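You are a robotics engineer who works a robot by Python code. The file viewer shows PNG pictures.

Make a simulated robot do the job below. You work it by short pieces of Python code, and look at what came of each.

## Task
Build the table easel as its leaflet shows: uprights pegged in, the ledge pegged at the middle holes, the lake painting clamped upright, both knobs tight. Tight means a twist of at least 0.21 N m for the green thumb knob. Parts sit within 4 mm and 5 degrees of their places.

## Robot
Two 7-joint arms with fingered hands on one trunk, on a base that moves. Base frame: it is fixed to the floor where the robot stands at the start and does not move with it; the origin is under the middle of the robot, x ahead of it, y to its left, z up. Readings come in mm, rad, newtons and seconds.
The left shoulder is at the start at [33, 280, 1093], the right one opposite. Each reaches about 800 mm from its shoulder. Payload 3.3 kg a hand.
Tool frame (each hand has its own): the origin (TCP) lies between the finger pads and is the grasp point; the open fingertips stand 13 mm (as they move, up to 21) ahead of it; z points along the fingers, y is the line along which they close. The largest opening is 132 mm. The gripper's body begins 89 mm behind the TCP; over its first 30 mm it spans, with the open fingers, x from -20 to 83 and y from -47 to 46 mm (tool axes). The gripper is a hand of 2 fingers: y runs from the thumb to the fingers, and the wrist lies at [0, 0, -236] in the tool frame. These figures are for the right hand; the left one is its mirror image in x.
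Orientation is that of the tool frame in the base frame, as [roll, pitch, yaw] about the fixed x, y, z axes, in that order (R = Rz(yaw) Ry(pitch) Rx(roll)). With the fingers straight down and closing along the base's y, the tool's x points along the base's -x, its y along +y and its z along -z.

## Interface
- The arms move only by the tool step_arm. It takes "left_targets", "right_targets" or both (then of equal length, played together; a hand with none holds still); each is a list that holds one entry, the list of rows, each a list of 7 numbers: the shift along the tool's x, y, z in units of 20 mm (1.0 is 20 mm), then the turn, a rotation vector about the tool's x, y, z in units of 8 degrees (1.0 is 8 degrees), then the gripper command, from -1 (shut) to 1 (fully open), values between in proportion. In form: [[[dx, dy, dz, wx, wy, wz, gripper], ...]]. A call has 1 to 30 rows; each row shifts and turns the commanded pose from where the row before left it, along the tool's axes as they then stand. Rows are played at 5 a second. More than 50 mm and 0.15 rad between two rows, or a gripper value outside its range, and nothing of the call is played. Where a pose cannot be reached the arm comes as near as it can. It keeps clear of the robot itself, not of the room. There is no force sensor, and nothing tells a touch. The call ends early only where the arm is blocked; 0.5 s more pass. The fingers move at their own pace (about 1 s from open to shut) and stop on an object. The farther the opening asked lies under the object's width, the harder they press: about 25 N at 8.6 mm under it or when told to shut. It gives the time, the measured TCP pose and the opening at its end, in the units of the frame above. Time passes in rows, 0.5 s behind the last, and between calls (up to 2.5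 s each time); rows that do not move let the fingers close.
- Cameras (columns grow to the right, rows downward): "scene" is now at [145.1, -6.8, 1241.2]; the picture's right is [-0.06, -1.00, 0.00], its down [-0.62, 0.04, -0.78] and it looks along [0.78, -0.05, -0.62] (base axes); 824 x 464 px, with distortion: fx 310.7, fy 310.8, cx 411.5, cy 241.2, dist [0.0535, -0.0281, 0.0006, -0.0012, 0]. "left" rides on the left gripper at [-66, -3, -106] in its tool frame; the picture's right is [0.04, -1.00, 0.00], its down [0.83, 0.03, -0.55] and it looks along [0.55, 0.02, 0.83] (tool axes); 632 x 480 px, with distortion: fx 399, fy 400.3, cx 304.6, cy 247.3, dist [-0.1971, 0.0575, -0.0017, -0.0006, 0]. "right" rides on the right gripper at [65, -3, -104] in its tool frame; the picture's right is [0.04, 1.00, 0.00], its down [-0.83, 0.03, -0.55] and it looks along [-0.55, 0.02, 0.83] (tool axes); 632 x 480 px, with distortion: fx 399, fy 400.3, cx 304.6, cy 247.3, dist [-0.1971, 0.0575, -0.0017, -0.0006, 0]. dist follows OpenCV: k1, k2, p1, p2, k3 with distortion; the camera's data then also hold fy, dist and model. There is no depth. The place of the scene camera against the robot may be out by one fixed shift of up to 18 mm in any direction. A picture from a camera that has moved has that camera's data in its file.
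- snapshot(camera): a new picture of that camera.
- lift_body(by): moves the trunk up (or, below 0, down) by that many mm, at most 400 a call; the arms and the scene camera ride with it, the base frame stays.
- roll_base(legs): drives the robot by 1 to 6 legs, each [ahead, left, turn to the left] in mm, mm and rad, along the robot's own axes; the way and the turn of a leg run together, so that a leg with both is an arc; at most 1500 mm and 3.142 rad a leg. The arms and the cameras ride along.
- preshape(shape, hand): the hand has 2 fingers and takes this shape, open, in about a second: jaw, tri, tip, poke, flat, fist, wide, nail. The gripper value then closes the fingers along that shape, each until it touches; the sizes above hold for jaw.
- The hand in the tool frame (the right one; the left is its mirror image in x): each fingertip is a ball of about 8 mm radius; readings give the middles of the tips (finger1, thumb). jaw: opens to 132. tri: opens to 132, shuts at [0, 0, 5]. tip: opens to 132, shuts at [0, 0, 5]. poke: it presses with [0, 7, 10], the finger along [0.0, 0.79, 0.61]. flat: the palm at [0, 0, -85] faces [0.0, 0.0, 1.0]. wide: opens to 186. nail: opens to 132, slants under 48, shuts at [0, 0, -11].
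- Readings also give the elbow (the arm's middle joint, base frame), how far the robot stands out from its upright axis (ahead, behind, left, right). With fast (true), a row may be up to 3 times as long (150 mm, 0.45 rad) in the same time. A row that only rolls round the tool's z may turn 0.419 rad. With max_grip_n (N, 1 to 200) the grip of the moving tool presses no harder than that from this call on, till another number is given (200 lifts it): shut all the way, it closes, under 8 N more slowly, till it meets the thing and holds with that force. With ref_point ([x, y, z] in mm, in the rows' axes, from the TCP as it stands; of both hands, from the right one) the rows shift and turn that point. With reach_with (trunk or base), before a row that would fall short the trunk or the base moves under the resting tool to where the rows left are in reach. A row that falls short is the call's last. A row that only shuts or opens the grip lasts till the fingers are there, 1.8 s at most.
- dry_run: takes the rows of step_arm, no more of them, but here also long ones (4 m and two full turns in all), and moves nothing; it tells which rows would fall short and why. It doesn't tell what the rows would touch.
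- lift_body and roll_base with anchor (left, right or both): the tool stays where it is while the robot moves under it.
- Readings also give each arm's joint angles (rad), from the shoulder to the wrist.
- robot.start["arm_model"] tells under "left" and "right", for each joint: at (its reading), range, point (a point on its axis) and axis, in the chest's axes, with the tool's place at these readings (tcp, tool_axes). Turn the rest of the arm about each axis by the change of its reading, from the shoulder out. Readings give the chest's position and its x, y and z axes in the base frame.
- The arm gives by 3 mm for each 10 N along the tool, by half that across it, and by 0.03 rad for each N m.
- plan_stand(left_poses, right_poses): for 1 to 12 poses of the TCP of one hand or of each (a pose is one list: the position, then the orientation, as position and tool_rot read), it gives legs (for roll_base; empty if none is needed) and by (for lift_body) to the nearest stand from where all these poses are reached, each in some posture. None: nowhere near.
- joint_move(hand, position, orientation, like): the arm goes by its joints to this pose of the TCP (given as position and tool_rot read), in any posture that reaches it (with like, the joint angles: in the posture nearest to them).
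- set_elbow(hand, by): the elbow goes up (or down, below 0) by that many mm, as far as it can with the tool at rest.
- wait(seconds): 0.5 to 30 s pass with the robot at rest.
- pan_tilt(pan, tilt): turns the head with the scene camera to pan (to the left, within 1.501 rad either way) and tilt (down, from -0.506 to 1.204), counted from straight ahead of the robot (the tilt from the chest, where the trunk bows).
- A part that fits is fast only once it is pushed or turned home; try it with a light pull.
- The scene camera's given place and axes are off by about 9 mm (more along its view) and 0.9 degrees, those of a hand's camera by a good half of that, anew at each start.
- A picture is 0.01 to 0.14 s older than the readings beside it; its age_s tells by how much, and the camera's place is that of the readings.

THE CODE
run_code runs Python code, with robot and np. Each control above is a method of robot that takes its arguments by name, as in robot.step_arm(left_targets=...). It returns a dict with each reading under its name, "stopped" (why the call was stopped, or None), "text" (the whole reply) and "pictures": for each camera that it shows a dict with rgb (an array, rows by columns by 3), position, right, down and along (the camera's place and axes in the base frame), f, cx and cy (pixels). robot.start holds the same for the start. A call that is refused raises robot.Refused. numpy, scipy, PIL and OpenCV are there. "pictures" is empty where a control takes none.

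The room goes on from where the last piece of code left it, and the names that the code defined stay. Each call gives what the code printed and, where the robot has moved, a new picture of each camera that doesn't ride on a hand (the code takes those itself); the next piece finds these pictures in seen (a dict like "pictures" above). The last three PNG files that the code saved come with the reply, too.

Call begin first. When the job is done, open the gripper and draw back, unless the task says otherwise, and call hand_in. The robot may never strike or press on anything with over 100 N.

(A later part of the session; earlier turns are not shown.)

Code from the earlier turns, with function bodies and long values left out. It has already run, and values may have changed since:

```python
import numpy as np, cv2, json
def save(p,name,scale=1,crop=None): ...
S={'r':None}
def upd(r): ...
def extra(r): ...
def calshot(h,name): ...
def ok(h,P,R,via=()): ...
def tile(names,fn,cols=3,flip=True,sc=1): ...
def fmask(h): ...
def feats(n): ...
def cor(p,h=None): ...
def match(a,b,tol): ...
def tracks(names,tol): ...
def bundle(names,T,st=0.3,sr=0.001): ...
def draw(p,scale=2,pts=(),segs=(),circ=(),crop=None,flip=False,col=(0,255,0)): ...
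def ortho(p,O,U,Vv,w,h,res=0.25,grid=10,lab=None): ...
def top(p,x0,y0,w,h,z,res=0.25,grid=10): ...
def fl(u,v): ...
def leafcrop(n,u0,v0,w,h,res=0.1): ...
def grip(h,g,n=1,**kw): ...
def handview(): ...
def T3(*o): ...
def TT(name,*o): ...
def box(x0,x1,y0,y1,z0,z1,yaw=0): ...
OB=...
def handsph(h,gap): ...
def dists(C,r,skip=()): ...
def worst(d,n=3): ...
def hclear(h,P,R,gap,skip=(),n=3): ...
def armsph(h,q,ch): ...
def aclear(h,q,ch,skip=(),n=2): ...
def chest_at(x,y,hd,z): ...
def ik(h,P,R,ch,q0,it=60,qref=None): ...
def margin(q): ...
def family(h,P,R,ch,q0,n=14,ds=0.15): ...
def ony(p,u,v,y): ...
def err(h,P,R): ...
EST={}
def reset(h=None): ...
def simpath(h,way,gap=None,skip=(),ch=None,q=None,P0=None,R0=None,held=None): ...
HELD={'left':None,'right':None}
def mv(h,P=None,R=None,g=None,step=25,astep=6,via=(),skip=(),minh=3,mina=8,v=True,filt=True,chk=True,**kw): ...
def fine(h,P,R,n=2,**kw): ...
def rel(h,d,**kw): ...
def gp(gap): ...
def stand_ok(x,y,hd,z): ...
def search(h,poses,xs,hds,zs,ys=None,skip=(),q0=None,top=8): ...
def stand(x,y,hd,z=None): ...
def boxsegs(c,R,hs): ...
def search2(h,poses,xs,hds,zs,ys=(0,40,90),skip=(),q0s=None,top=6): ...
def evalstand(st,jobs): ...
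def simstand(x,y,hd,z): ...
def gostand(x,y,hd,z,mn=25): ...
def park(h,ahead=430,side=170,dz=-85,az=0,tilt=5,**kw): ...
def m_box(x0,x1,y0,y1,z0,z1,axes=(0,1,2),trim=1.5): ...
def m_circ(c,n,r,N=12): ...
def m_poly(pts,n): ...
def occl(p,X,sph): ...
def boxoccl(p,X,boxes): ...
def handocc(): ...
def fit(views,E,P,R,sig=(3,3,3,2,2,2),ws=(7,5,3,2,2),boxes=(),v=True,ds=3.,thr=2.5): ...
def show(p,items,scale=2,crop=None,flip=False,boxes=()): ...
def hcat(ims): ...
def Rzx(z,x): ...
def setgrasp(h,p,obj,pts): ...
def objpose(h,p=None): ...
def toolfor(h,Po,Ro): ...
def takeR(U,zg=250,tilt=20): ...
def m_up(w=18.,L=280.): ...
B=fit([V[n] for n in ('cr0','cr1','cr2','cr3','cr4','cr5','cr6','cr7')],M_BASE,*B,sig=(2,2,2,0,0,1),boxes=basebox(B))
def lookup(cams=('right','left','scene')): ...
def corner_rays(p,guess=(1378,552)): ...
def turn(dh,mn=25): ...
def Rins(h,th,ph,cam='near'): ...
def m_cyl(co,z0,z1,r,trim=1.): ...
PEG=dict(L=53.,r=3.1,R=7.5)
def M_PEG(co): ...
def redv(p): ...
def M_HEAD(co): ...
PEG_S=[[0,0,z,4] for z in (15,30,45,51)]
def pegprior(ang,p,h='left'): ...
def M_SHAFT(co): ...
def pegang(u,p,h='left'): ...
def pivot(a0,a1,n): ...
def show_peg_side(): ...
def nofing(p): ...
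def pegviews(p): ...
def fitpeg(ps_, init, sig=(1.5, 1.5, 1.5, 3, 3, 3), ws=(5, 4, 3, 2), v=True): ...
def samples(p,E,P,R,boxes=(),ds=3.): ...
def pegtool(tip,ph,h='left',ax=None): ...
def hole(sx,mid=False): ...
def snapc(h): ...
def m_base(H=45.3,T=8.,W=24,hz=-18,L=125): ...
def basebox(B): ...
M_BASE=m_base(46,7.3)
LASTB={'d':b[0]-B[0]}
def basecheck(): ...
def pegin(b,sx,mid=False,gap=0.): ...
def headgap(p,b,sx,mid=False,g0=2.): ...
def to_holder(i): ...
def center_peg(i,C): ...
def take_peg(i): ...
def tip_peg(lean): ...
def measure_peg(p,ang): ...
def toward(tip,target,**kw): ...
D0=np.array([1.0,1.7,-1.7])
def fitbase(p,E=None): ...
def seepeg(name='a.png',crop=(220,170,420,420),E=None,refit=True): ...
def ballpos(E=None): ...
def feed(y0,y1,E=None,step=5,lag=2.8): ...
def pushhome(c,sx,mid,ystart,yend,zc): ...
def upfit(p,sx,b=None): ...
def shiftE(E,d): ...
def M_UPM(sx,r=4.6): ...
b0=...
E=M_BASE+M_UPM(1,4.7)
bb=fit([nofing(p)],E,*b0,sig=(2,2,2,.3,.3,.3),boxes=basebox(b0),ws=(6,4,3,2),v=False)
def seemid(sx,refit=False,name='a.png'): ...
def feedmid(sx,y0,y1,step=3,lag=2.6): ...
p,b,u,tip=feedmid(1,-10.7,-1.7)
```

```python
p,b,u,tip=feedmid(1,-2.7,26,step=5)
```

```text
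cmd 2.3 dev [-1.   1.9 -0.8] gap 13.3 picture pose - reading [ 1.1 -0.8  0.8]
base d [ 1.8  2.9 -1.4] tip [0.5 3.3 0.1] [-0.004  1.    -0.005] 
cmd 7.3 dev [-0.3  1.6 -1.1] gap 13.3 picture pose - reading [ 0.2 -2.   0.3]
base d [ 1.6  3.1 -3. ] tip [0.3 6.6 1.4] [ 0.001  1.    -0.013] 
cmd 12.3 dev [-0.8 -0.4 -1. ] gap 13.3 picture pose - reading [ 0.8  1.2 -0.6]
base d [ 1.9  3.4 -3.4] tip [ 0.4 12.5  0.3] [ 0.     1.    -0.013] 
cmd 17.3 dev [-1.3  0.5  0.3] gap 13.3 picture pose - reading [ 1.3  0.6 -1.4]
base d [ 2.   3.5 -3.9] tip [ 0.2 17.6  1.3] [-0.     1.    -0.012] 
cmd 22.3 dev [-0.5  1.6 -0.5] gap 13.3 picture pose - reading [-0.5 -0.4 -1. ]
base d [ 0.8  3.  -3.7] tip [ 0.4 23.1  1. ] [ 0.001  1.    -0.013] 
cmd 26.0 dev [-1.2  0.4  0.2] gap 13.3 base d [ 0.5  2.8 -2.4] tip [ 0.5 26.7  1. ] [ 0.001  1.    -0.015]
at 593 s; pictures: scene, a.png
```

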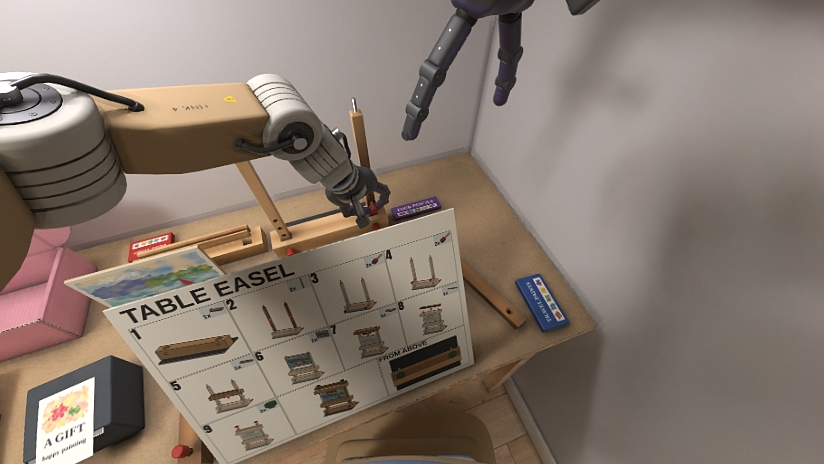

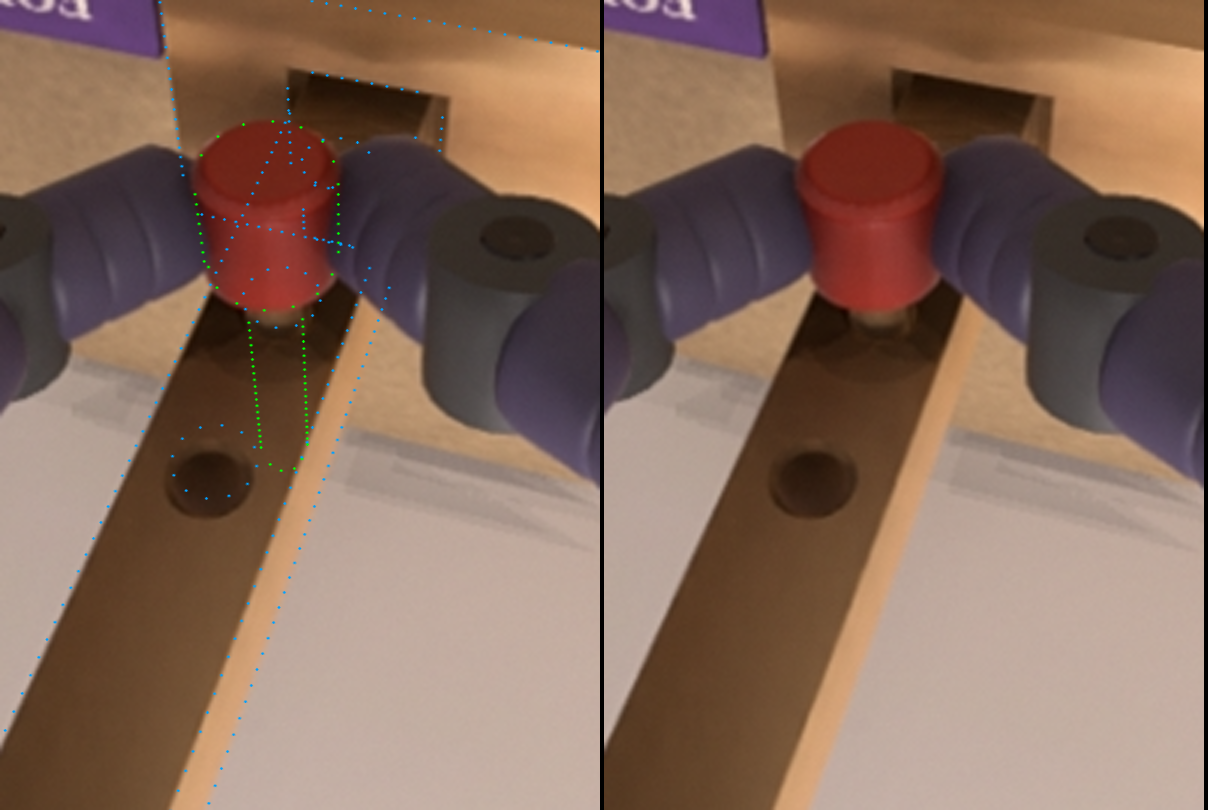

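```python
print(grip('left',gp(28)))
rel('left',B[1]@[0,-30,0],step=5,filt=False,minh=-4)
print(grip('left',-1,n=2))
p,b,c=ballpos(M_BASE+M_UPM(1,4.7)); print('ball',c.round(1),LASTB)
g_,u=headgap(p,b,1,True,g0=9); print('headgap',g_)
save(show(p,[(M_HEAD,*u),(M_BASE+M_UPM(1,4.7),*b)],1.5,boxes=basebox(b)),'a.png')
```

```text
27.9
left at [1032.8  322.9  831.4] dev [-0.2  1.2 -0.9] [1. 5. 1.] gap 27.8 q [ 1.51  0.1  -1.88  1.19 -0.88 -0.2   1.45] arm [('leaf', 48.9, 14)]
0.0
picture pose - reading [ 1.7 -2.6 -0.7]
ball [ 96.8 -54.8  36.8] {'d': array([ 2.436,  1.108, -2.797])}
headgap 9.036865279185122
at 598 s; pictures: scene, a.png
```

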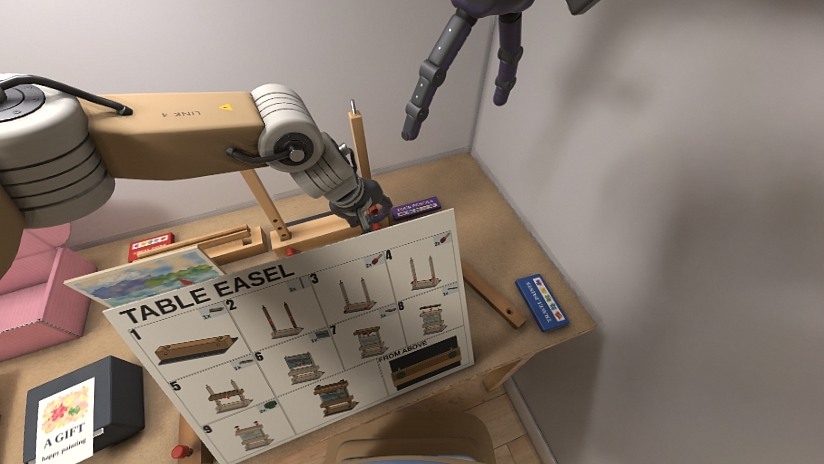

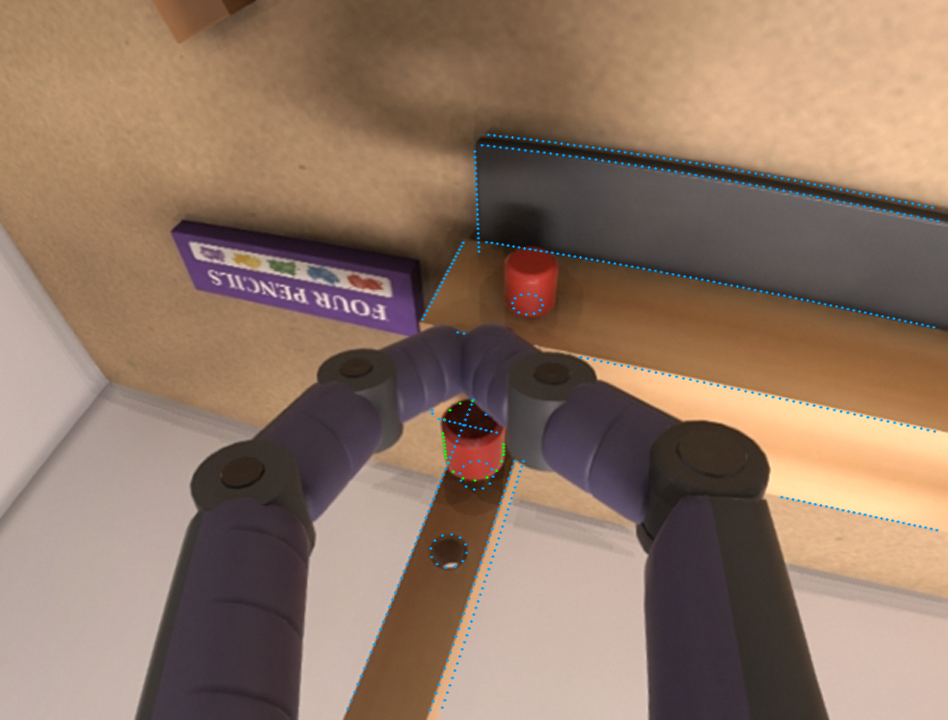

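```python
def pushhome(c,sx,mid,ystart,yend,zc):
    E=M_BASE+M_UPM(sx,4.7) if mid else None
    rel('left',B[1]@(np.array([sx*95,ystart,zc])-c),step=4,filt=False,minh=-12,v=False)
    p,b,c=ballpos(E); print('start',c.round(1)); cy=ystart
    while cy<yend:
        cy+=2; d=rel('left',B[1]@[0,2,0],step=2,filt=False,chk=False,v=False)
        p,b,c=ballpos(E); print('cmd',cy,'seen',c.round(1),'dev',d.round(1),'base',LASTB['d'].round(1))
        if cy-c[1]>3.2: break
    return p,b,c
p,b,c=pushhome(c,1,True,-44,-30,37.5)
rel('left',B[1]@[0,-22,0],step=5,filt=False,chk=False)
print(grip('left',gp(30)))
E=M_BASE+M_UPM(1,4.7)
p=snapc('left'); b=fitbase(p,E); g_,u=headgap(p,b,1,True); print('headgap',g_,LASTB['d'])
save(show(p,[(M_HEAD,*u),(E,*b)],1.5,boxes=basebox(b)),'a.png')
```

```text
start [ 96.1 -43.8  37.5]
picture pose - reading [-0.1 -0.9 -1.2]
cmd -42 seen [ 95.3 -41.9  38. ] dev [ 0.3  1.5 -0.7] base [ 0.9  2.9 -3.6]
picture pose - reading [ 0.4 -1.1  0.2]
cmd -40 seen [ 95.2 -39.3  37.8] dev [ 0.4  2.1 -0.6] base [ 1.4  2.7 -2. ]
picture pose - reading [ 1.6  0.4 -1.4]
cmd -38 seen [ 96.1 -37.9  37.3] dev [ 0.2 -0.  -1.5] base [ 1.5  2.6 -4. ]
picture pose - reading [ 0.9 -1.5  0.5]
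cmd -36 seen [ 96.1 -36.   38. ] dev [ 1.4  1.5 -1.4] base [ 2.3  2.4 -2.9]
picture pose - reading [-0.5  0.9 -0.5]
cmd -34 seen [ 96.4 -31.9  35.8] dev [ 1.6 -0.1 -0.1] base [ 0.8  1.4 -0.4]
picture pose - reading [-0.3 -1.2 -0.6]
cmd -32 seen [ 95.8 -33.8  37.8] dev [ 0.9 -0.4 -0.7] base [ 0.8  2.6 -3. ]
picture pose - reading [ 0.7 -0.7  0.3]
cmd -30 seen [ 95.8 -33.2  37.2] dev [ 1.3 -2.5 -2. ] base [ 2.3  2.2 -2.9]
left at [1030.9  326.1  831.9] dev [-0.4  1.6 -1.1] [-2.  5.  0.] gap 0.0 q [ 1.53  0.1  -1.9   1.18 -0.86 -0.17  1.46] arm [('leaf', 54.4, 14)]
30.8
picture pose - reading [ 2.4 -0.8 -0. ]
headgap 1.2912855587878278 [ 2.529  2.014 -2.541]
at 606 s; pictures: scene, a.png
```

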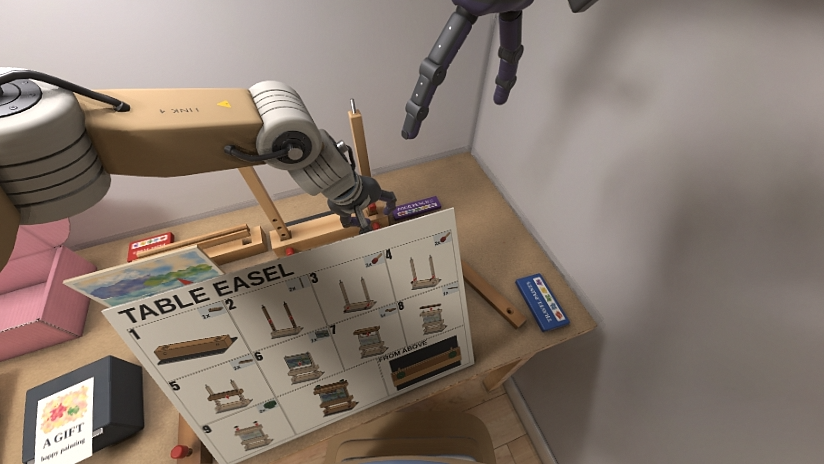

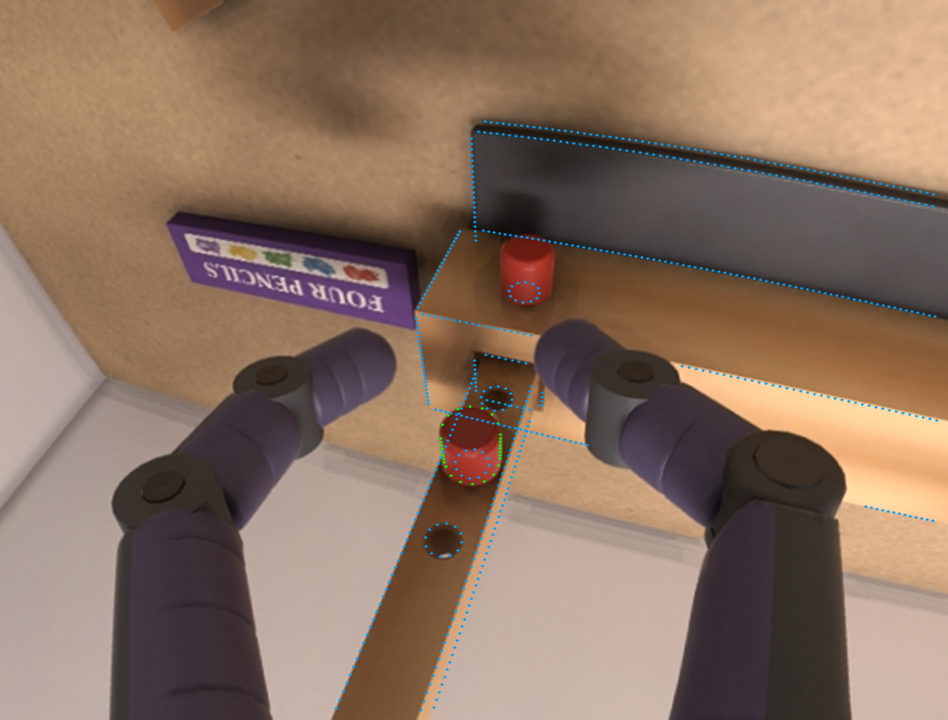

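```python
OB['pegMR']=box(1024,1040,350,412,821,838)
P0,R0=EST['left'][:2]
mv('left',P0+[-10,-15,50],None,minh=0)
mv('left',[930,290,900],Rins('left',8,-10))
C=to_holder(4)
save(center_peg(4,C),'a.png')
```

```text
left at [1021.3  310.6  882.3] dev [-0.   1.1 -0.7] [-1.  3.  1.] gap 30.7 q [ 1.62  0.18 -1.82  1.39 -0.99 -0.2   1.57] arm [('leaf', 72.5, 14)]
left at [929.3 291.4 900.7] dev [-0.7  1.4  0.7] [ 2. -6.  2.] gap 30.7 q [ 1.71  0.34 -1.8   1.56 -1.2  -0.04  1.6 ] arm [('upL', 90.5, 14)]
left at [770.5 300.3 930.6] dev [0.5 0.3 0.6] [ 0.  6. -6.] gap 23.4 q [ 1.68  0.97 -1.67  1.77 -1.22  0.18  1.8 ] arm [('upL', 138.6, 14)]
left at [651.4 264.  918.7] dev [ 1.4 -1.  -1.3] [-0. -4.  1.] gap 23.4 q [ 1.44  1.52 -1.62  1.78 -0.94  0.51  2.11] arm [('leaf', 183.2, 14)]
left at [627.9  48.  886.6] dev [1.5 1.4 2.1] [ 1. -3.  0.] gap 23.4 q [ 1.3   2.13 -2.04  2.29 -0.6   0.47  1.96] arm [('gift', 177.8, 14)]
left at [647.3  46.6 820.1] dev [-1.3  0.   0.3] [2. 5. 0.] gap 23.4 q [ 1.35  1.86 -2.42  2.16 -0.26  0.34  1.91] arm [('gift', 113.0, 14)]
picture pose - reading [ 0.8 -0.3 -0.7]
ball - head [-3.6  0.1 21.2]
picture pose - reading [ 0.6 -1.  -0.1]
ball - head [ 1.2  1.3 -0.3]
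picture pose - reading [ 0.8 -1.  -1. ]
ball - head [ 0.2  1.3 -1.2] [651.371  46.157 797.342]
at 621 s; pictures: scene, a.png
```

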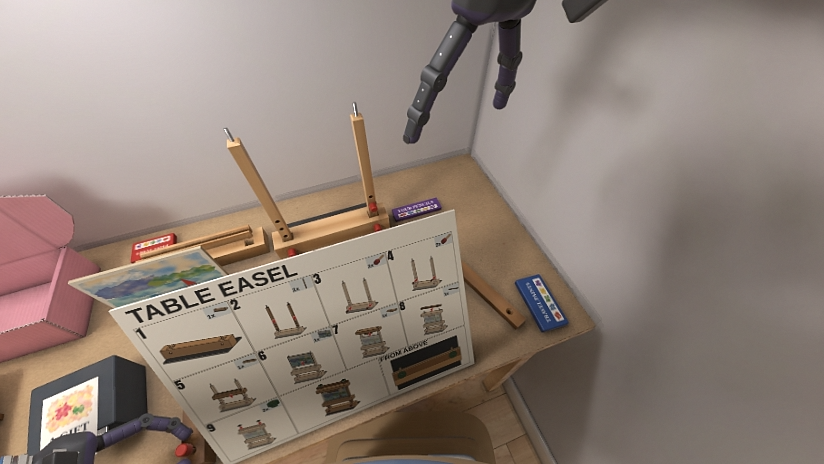

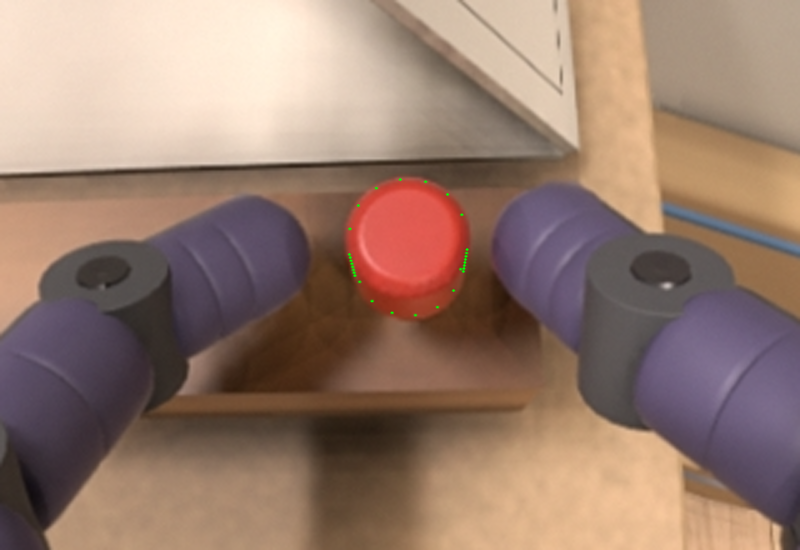

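```python
a=take_peg(4)
b_,c_=tip_peg(9)
u=measure_peg(c_,74)
save(hcat([draw(b_,2,crop=(150,100,470,480)),show(nofing(c_),[(M_PEG,*u)],2,crop=(150,100,470,480))]),'a.png')
```

```text
gap 11.4
left at [650.9  46.5 847.8] dev [ 0.1 -0.5 -0. ] [-0.  2. -1.] gap 11.4 q [ 1.    1.86 -2.11  2.25 -0.18  0.33  1.97] arm [('gift', 141.6, 14)]
picture pose - reading [1.6 0.4 0.3]
left at [697.  265.5 880.4] dev [-3.   3.5  0.4] [-1.  1.  5.] gap 11.4 q [ 1.24  1.28 -1.36  1.89 -1.13  0.13  2.25] arm [('leaf', 109.4, 14)]
left at [769.5 263.  790. ] dev [-0.5  1.   0. ] [-2. -1.  1.] gap 11.5 q [ 1.38  0.65 -1.73  1.62 -1.29 -0.18  2.35] arm [('leaf', 43.5, 14)]
left at [774.1 260.4 776.1] dev [-0.5  1.   1.8] [-2. -1.  1.] gap 11.5 q [ 1.35  0.63 -1.74  1.59 -1.26 -0.2   2.34] arm [('leaf', 38.3, 14)]
picture pose - reading [-0.1 -0.4 -1.9]
left at [777.1 259.4 769.6] dev [-1.   2.   2.7] [-1.  0.  1.] gap 11.6 q [ 1.33  0.61 -1.74  1.57 -1.25 -0.22  2.34] arm [('leaf', 35.8, 14)]
picture pose - reading [ 0.8 -1.  -1.4]
left at [778.4 256.3 760.1] dev [-2.1  0.3  1.2] [-1.  0.  1.] gap 11.6 q [ 1.31  0.6  -1.74  1.55 -1.23 -0.23  2.33] arm [('leaf', 34.9, 14)]
left at [778.6 256.7 759.9] dev [-0.9  0.2  1. ] [ 4. -4.  2.] gap 11.6 q [ 1.28  0.7  -1.7   1.52 -1.13 -0.1   2.18] arm [('leaf', 53.6, 14)]
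left at [778.2 257.9 793. ] dev [-1.4  1.4 -0.9] [ 4. -4.  2.] gap 11.6 q [ 1.34  0.74 -1.66  1.61 -1.21 -0.08  2.24] arm [('leaf', 56.9, 14)]
picture pose - reading [ 0.8 -0.9  0.1]
fit P [779.59 257.05 789.71] d [-0.04 -0.07  0.  ] rot [-0.47  0.05  0.92] n 69 med 0.33 sd [0.21 0.14 0.53 3.16 1.84 1.71]
(array([ 0.1,  0.3, -1.6]), np.float64(73.8), np.float64(-1.0))
at 638 s; pictures: scene, a.png
```

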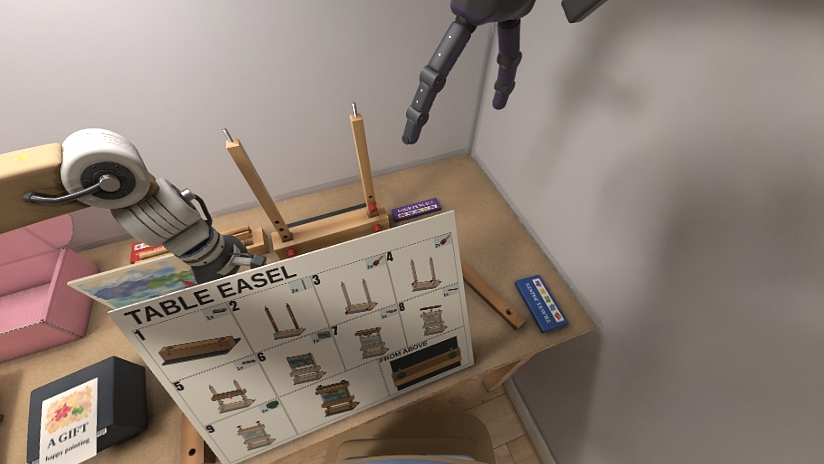

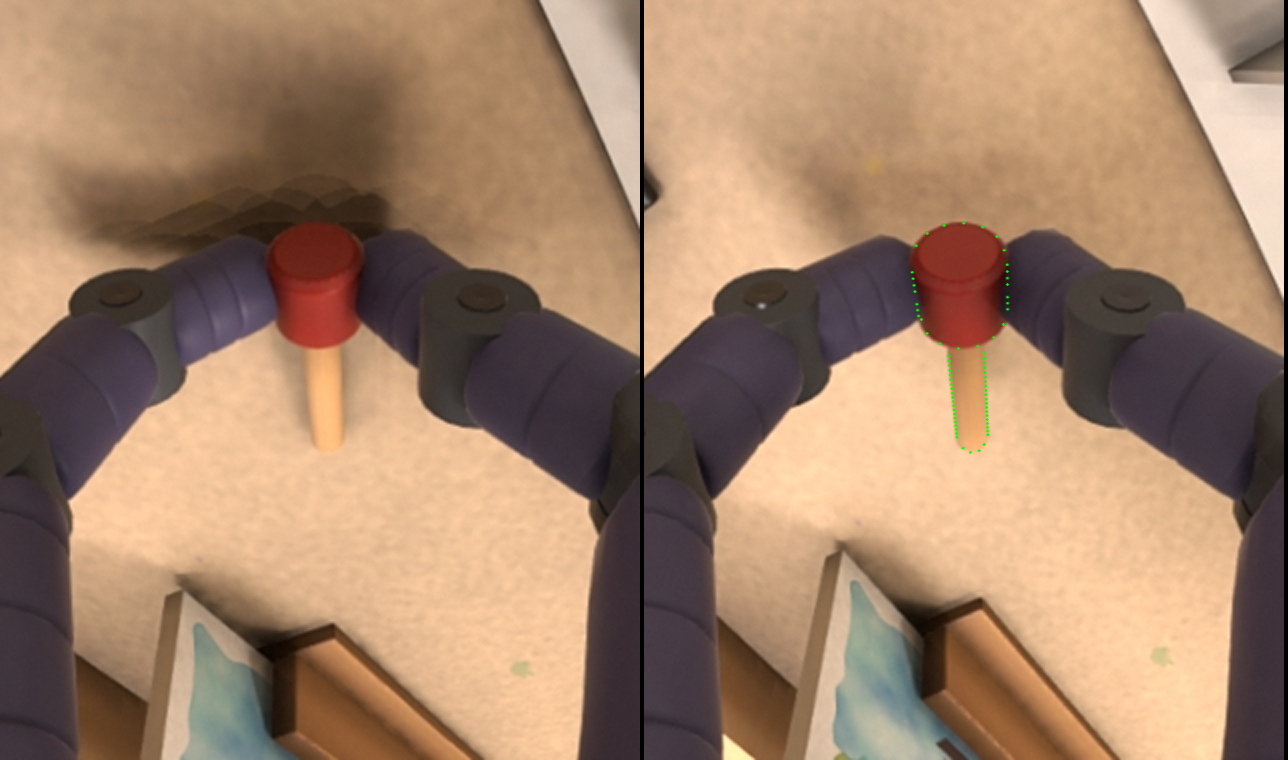

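```python
setgrasp('left',c_,u,PEG_S)
P1,R1=pegtool(hole(-1,True)+D0-12*B[1][:,1],-15)
mv('left',[795,272,850],None)
fine('left',P1,R1,n=1,minh=2,via=[([835,296,860],R1)])
p,b,u,tip=seemid(-1,True)
```

```text
grasp [0.1 0.3 3.4] ball centre in part [-0.3  1.5  0.4]
left at [795.1 273.2 849.8] dev [ 0.1  1.2 -0.2] [ 3. -2.  1.] gap 11.6 q [ 1.54  0.7  -1.75  1.63 -1.24  0.06  2.33] arm [('upL', 63.7, 14)]
left at [841.7 303.7 831.4] dev [ 0.1 -1.8 -0.1] [ 3.  2. -1.] gap 11.5 q [ 1.53  0.7  -1.89  1.85 -0.93 -0.39  1.41] arm [('leaf', 32.3, 14)]
picture pose - reading [ 1.  -0.9 -0.5]
base d [ 1.5  0.9 -1.3] tip [  0.8 -23.1  -0.4] [0.001 1.    0.003] (array([-0.1,  0.2, -1.7]), np.float64(73.8), np.float64(-1.0))
at 642 s; pictures: scene, a.png
```

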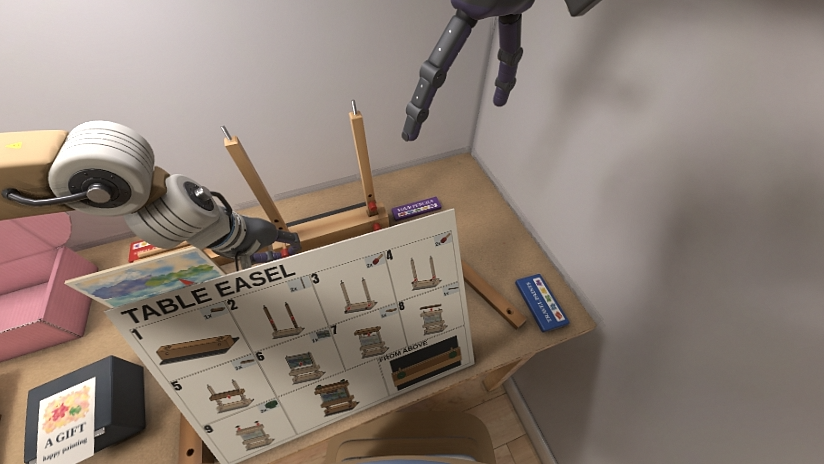

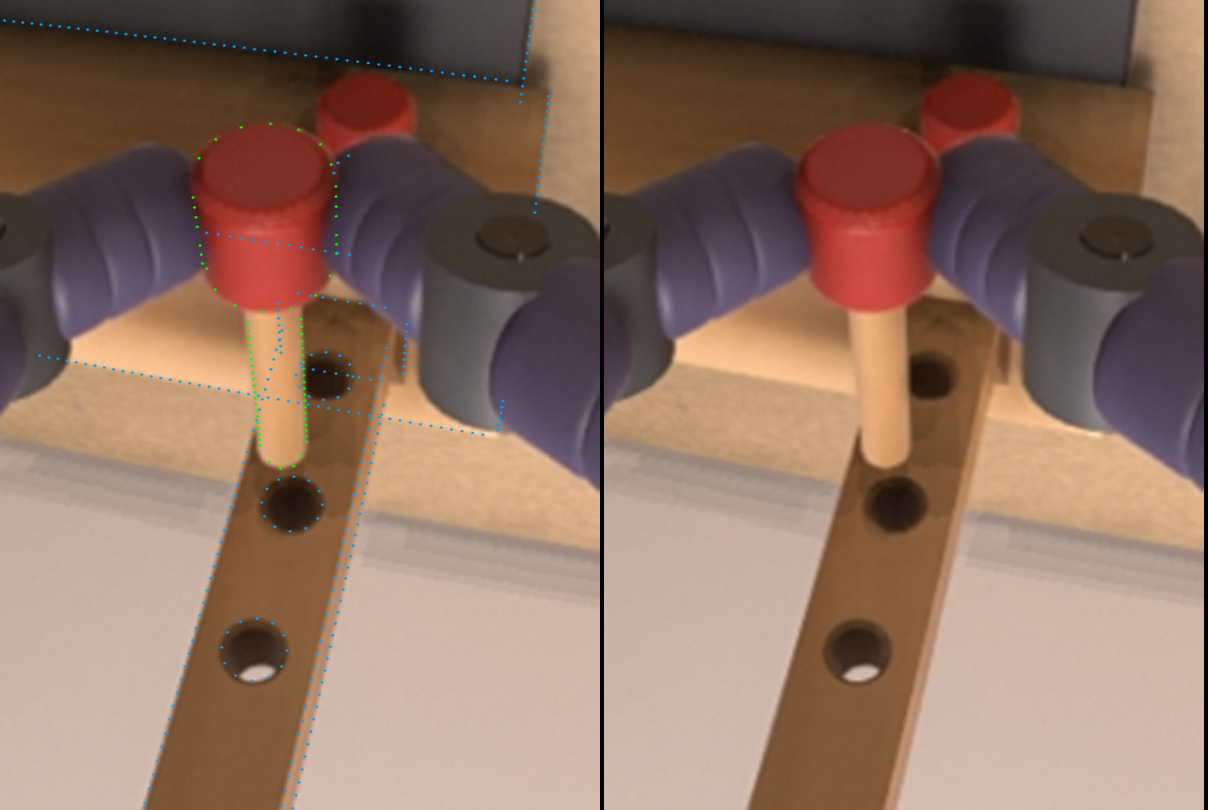

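```python
HELD['left']=None
toward(tip,[0,-11.5,0],step=4)
p,b,u,tip=seemid(-1)
```

```text
left at [841.1 316.4 833.2] dev [0.  0.1 1.3] [-2. -2.  8.] gap 11.5 q [ 1.54  0.7  -1.88  1.8  -0.93 -0.36  1.38] arm [('leaf', 44.0, 14)]
picture pose - reading [-0.4 -1.3 -0.2]
base d [ 0.6  1.3 -1.7] tip [ -1.  -11.    1.8] [-0.009  1.    -0.002]
at 643 s; pictures: scene, a.png
```

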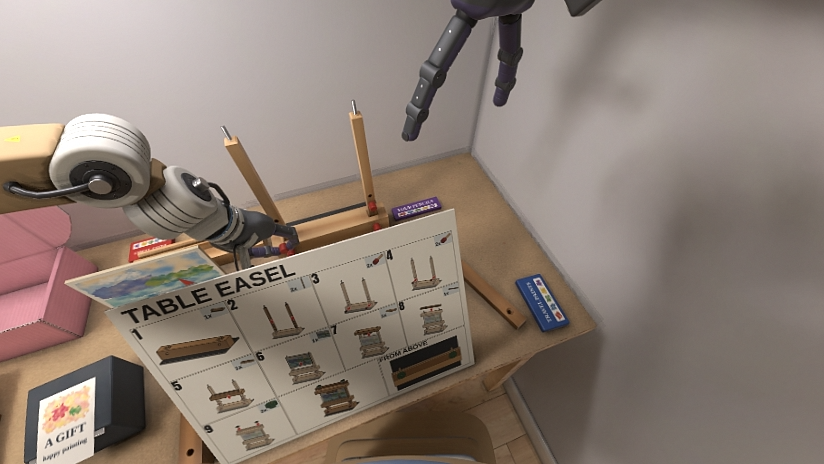

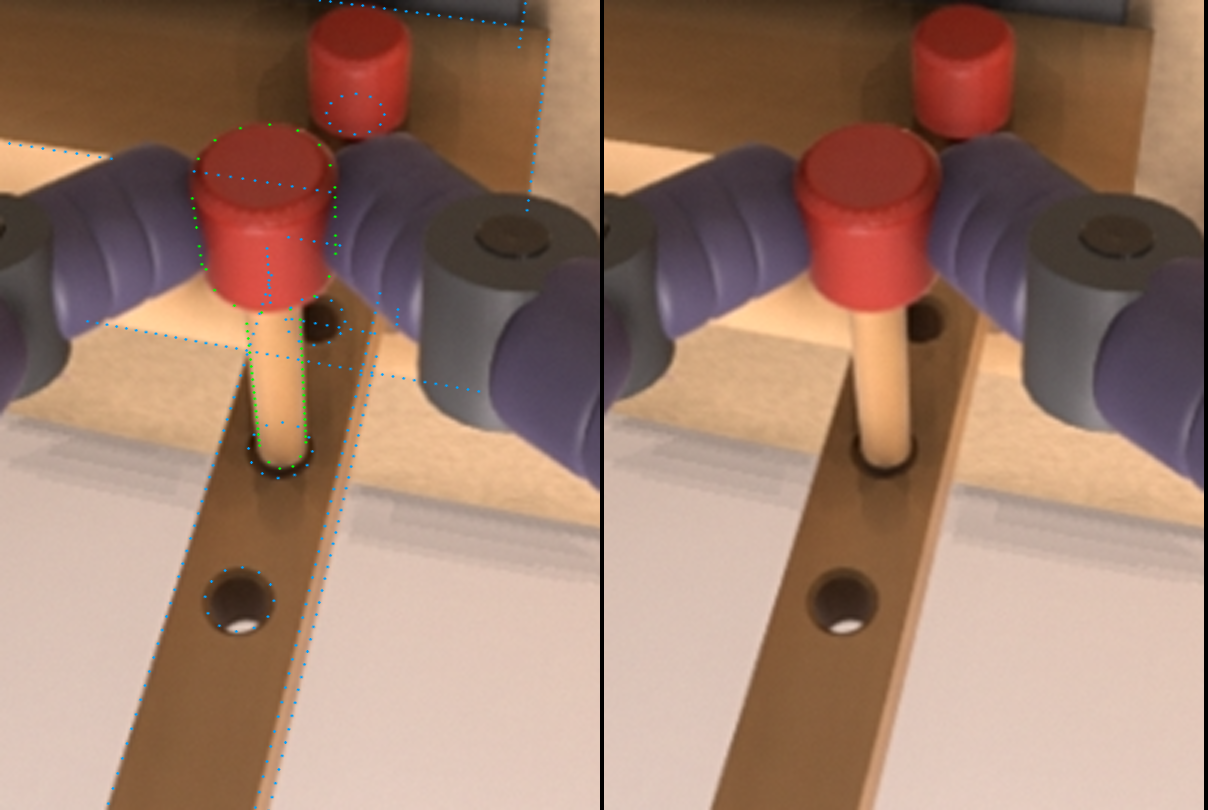

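```python
rel('left',B[1]@[0.8,0,-1.5],filt=False,minh=-1,v=False)
p,b,u,tip=seemid(-1)
p,b,u,tip=feedmid(-1,-11,-2)
```

```text
picture pose - reading [ 0.6 -1.1 -0.9]
base d [ 1.2  1.6 -2. ] tip [  0.2 -11.2   0.4] [-0.01   1.    -0.003] 
cmd -8 dev [-0.4 -0.9  1.3] gap 11.5 base d [ 0.4  1.9 -1.8] tip [ 0.1 -9.1 -0.2] [-0.01   1.    -0.004] 
cmd -5 dev [-0.6 -0.9  1.2] gap 11.5 picture pose - reading [ 0.6 -1.1 -1.1]
base d [ 1.   1.4 -2.6] tip [-0.2 -6.   0.4] [-0.012  1.    -0.003] 
cmd -2 dev [-1.1 -1.3  2.1] gap 11.5 picture pose - reading [ 1.   0.1 -0.7]
base d [ 0.5  2.5 -2.4] tip [ 0.2 -3.4  1.1] [-0.01   1.    -0.004]
at 646 s; pictures: scene, a.png
```

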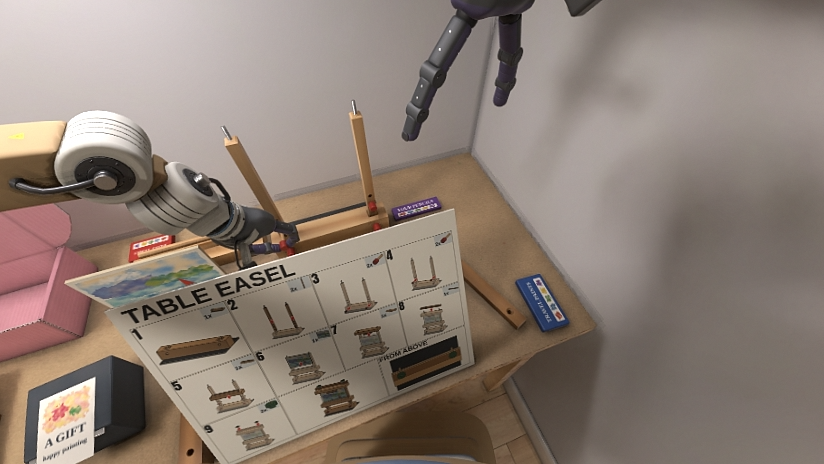

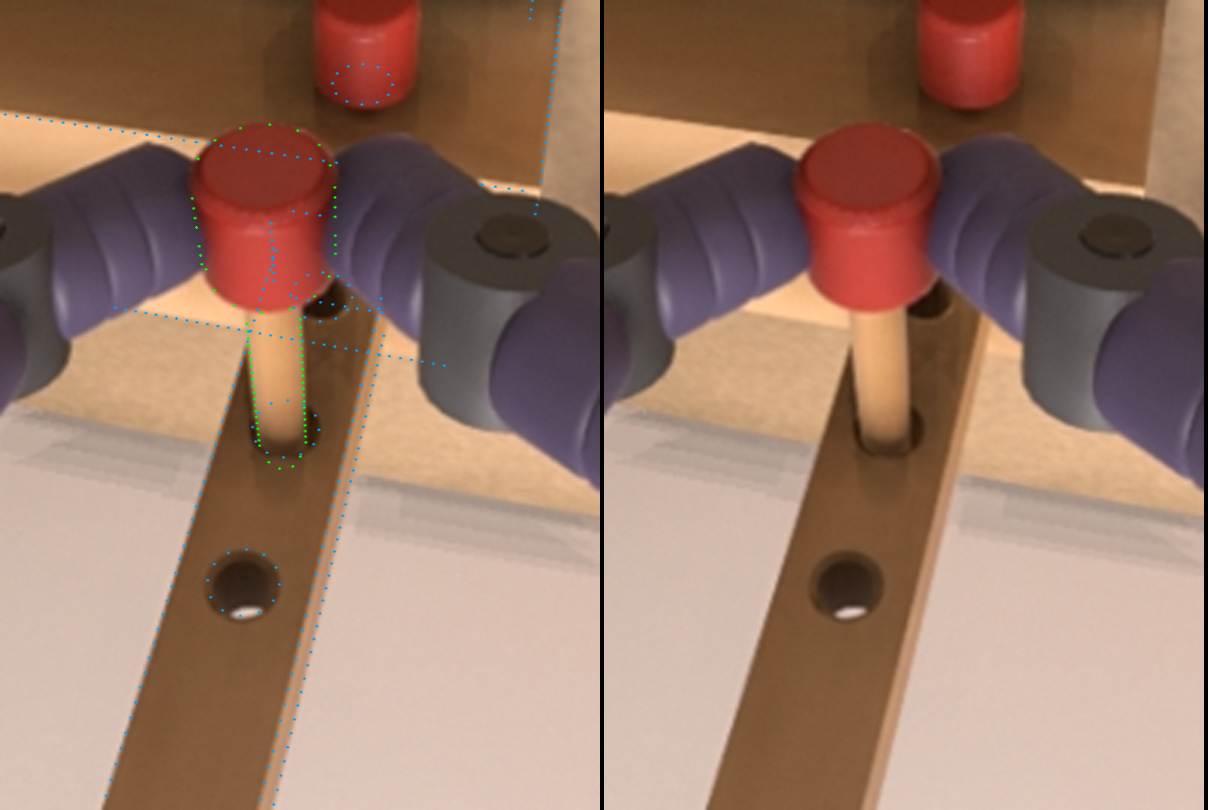

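```python
rel('left',[0,0,-0.5],filt=False,minh=-1,v=False)
p,b,u,tip=feedmid(-1,-3,26,step=5)
if tip[1]>20:
    print(grip('left',gp(28)))
    rel('left',B[1]@[0,-30,0],step=5,filt=False,minh=-4)
    print(grip('left',-1,n=2))
    E=M_BASE+M_UPM(-1,4.7)
    p,b,c=ballpos(E); print('ball',c.round(1),LASTB)
    g_,u=headgap(p,b,-1,True,g0=9); print('headgap',g_)
    save(show(p,[(M_HEAD,*u),(E,*b)],1.5,boxes=basebox(b)),'b.png')
```

```text
cmd 2 dev [ 0.2 -1.4  2. ] gap 11.5 base d [ 0.5  2.8 -2. ] tip [0.4 1.5 0.8] [-0.005  1.    -0.01 ] 
cmd 7 dev [ 0.3 -1.4  2.5] gap 11.5 picture pose - reading [-0.7 -0.1 -1.1]
base d [ 0.   2.8 -2.9] tip [0.3 6.9 1. ] [-0.005  1.    -0.009] 
cmd 12 dev [ 0.5 -2.   2.3] gap 11.5 picture pose - reading [ 0.8 -0.2 -1.5]
base d [ 2.   2.5 -3.7] tip [ 0.3 11.5  1.3] [-0.006  1.    -0.014] 
cmd 17 dev [-0.2 -1.9  1.5] gap 11.5 picture pose - reading [ 1.1 -0.2 -0.6]
base d [ 1.4  2.2 -3.1] tip [ 0.4 16.8  0.6] [-0.004  1.    -0.013] 
cmd 22 dev [ 0.2 -2.6  3.7] gap 11.5 picture pose - reading [ 1.   0.3 -2.5]
base d [ 1.3  2.1 -2.9] tip [ 0.8 21.9  0.2] [-0.002  1.    -0.018] 
cmd 26 dev [ 0.8 -2.3  2.2] gap 11.5 base d [ 1.   1.3 -2. ] tip [ 0.9 26.3  0.1] [-0.001  1.    -0.018] 
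30.7
left at [842.7 324.1 831.3] dev [ 0.7 -0.2  1.4] [-0. -2.  8.] gap 30.7 q [ 1.53  0.69 -1.88  1.76 -0.92 -0.35  1.36] arm [('leaf', 46.9, 14)]
0.0
picture pose - reading [ 0.1 -1.5 -0.2]
ball [-93.7 -55.6  35.6] {'d': array([ 1.056,  1.883, -1.115])}
headgap 10.820738458924655
at 657 s; pictures: scene, a.png, b.png
```

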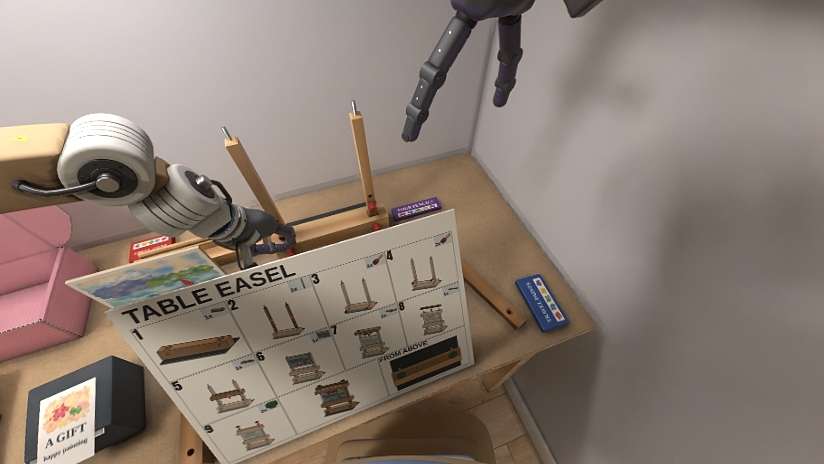

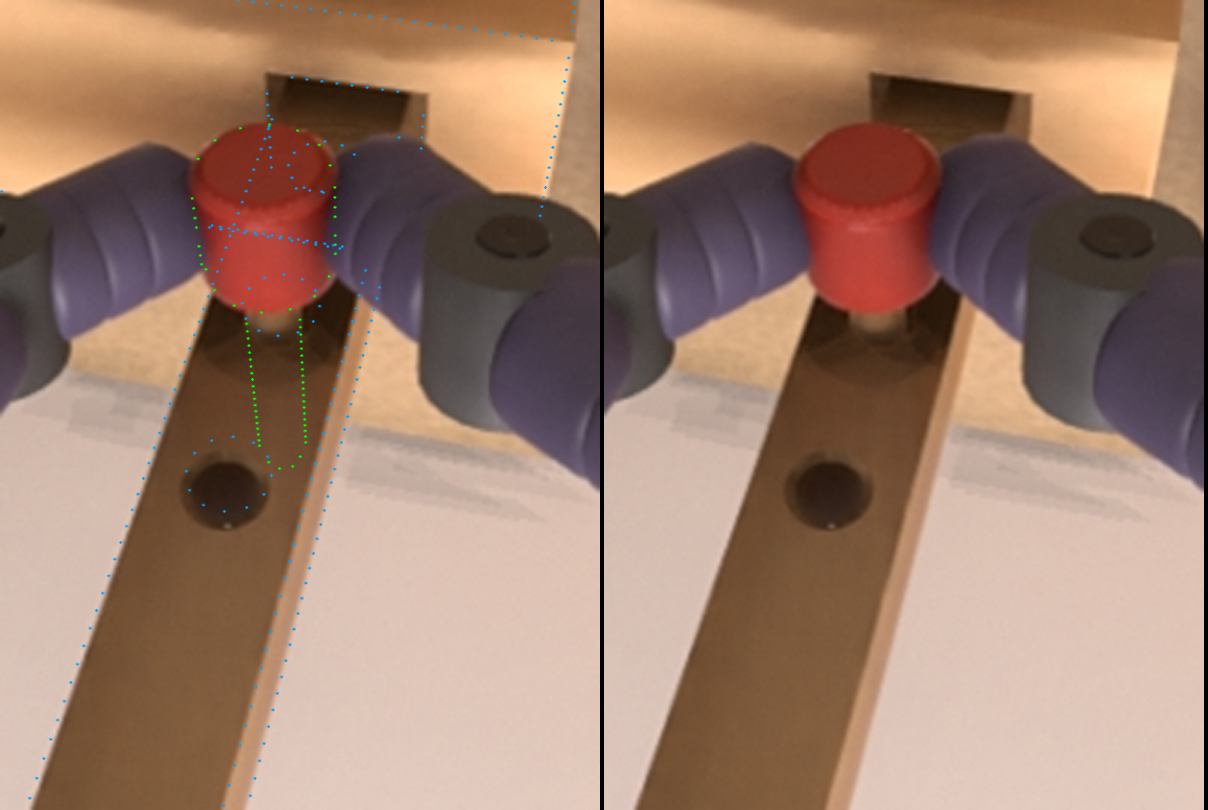

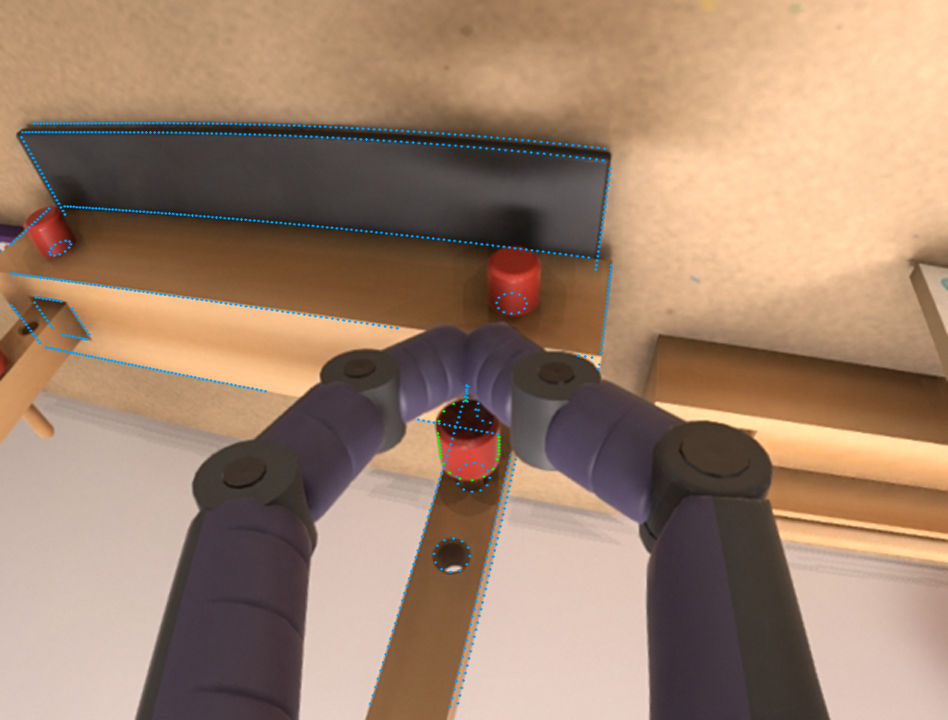

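```python
p,b,c=pushhome(c,-1,True,-46,-29,38)
rel('left',B[1]@[0,-22,0],step=5,filt=False,chk=False)
print(grip('left',gp(30)))
E=M_BASE+M_UPM(-1,4.7)
p=snapc('left'); b=fitbase(p,E); g_,u=headgap(p,b,-1,True); print('headgap',g_,LASTB['d'])
save(show(p,[(M_HEAD,*u),(E,*b)],1.5,boxes=basebox(b)),'a.png')
```

```text
picture pose - reading [1.5 1.  0.8]
start [-95.8 -44.2  37.9]
picture pose - reading [1.  0.5 1. ]
cmd -44 seen [-95.8 -43.2  38.9] dev [ 0.2 -1.1  0.2] base [ 1.9  2.8 -1.8]
picture pose - reading [ 2.3 -0.5 -1. ]
cmd -42 seen [-95.2 -41.3  39.4] dev [-1.8  0.   1.8] base [ 0.4  3.2 -2.8]
picture pose - reading [0.1 0.3 1.4]
cmd -40 seen [-95.5 -38.5  39.8] dev [ 0.9 -1.2  1.2] base [ 1.2  1.8 -1.5]
cmd -38 seen [-96.4 -36.2  39.1] dev [-0.8  0.3  0.1] base [ 0.5  2.2 -3.5]
picture pose - reading [ 0.1 -1.2 -0.8]
cmd -36 seen [-95.4 -34.8  39.8] dev [-0.4  0.4  1.5] base [ 0.   2.2 -3.3]
cmd -34 seen [-95.2 -34.   40.1] dev [-0.3 -1.3  2.1] base [ 0.3  2.4 -2.9]
picture pose - reading [0.2 1.3 0.5]
cmd -32 seen [-95.3 -31.6  38. ] dev [-0.4 -2.8  1.9] base [-0.1  2.2  0.1]
picture pose - reading [-1.3  0.2 -0.9]
cmd -30 seen [-95.1 -32.9  38.9] dev [ 1.2 -3.7  1.1] base [-0.2  3.5 -2.9]
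cmd -28 seen [-94.8 -30.7  36.9] dev [ 0.2 -3.9  0.9] base [ 0.2  1.8 -1.4]
left at [842.1 330.2 834.1] dev [1.4 0.3 1.8] [ 6. -5.  2.] gap 0.0 q [ 1.55  0.69 -1.9   1.74 -0.9  -0.33  1.34] arm [('leaf', 54.3, 14)]
31.7
picture pose - reading [-0.3 -0.6 -2.1]
headgap 0.5052807977396263 [ 0.331  2.182 -2.4  ]
at 667 s; pictures: scene, a.png
```

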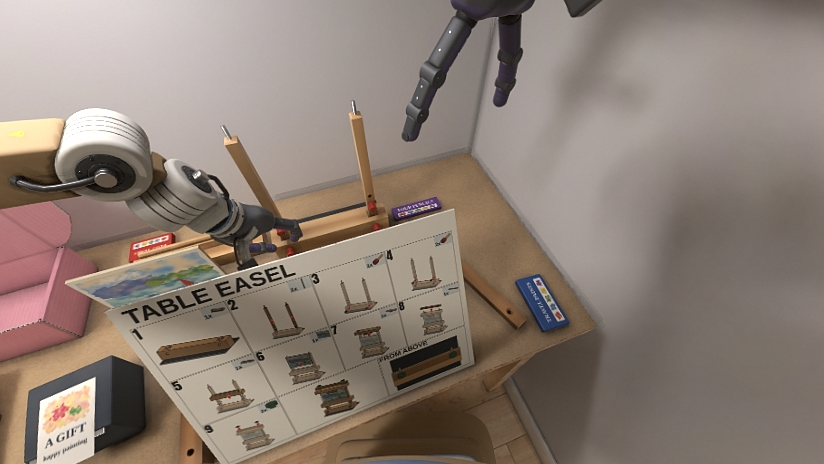

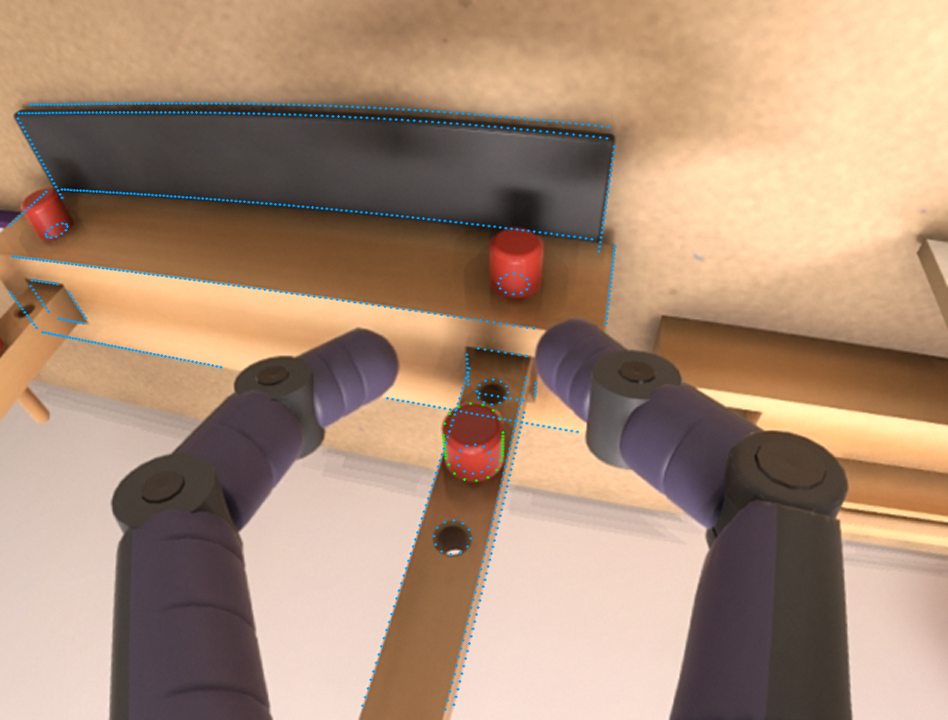

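```python
OB['pegML']=box(834,850,352,414,821,838)
P0,R0=EST['left'][:2]
grip('left',1)
print({k:(OB[k][0].round(0),OB[k][2].round(0)) for k in ('paint','pstand','ledge','rail','tubes','holder','gift','pink','lid')})
```

```text
{'paint': (array([615., 344., 806.]), array([101.,   4.,  67.])), 'pstand': (array([616., 345., 754.]), array([60., 27., 14.])), 'ledge': (array([664., 420., 754.]), array([126.,  26.,  15.])), 'rail': (array([663., 434., 780.]), array([105.,  12.,  10.])), 'tubes': (array([571., 488., 748.]), array([41., 32.,  9.])), 'holder': (array([657., 120., 756.]), array([16., 98., 18.])), 'gift': (array([509., 147., 778.]), array([62., 75., 40.])), 'pink': (array([308., 422., 784.]), array([142.,  98.,  46.])), 'lid': (array([308., 522., 915.]), array([188.,  26., 115.]))}
at 669 s; pictures: scene
```

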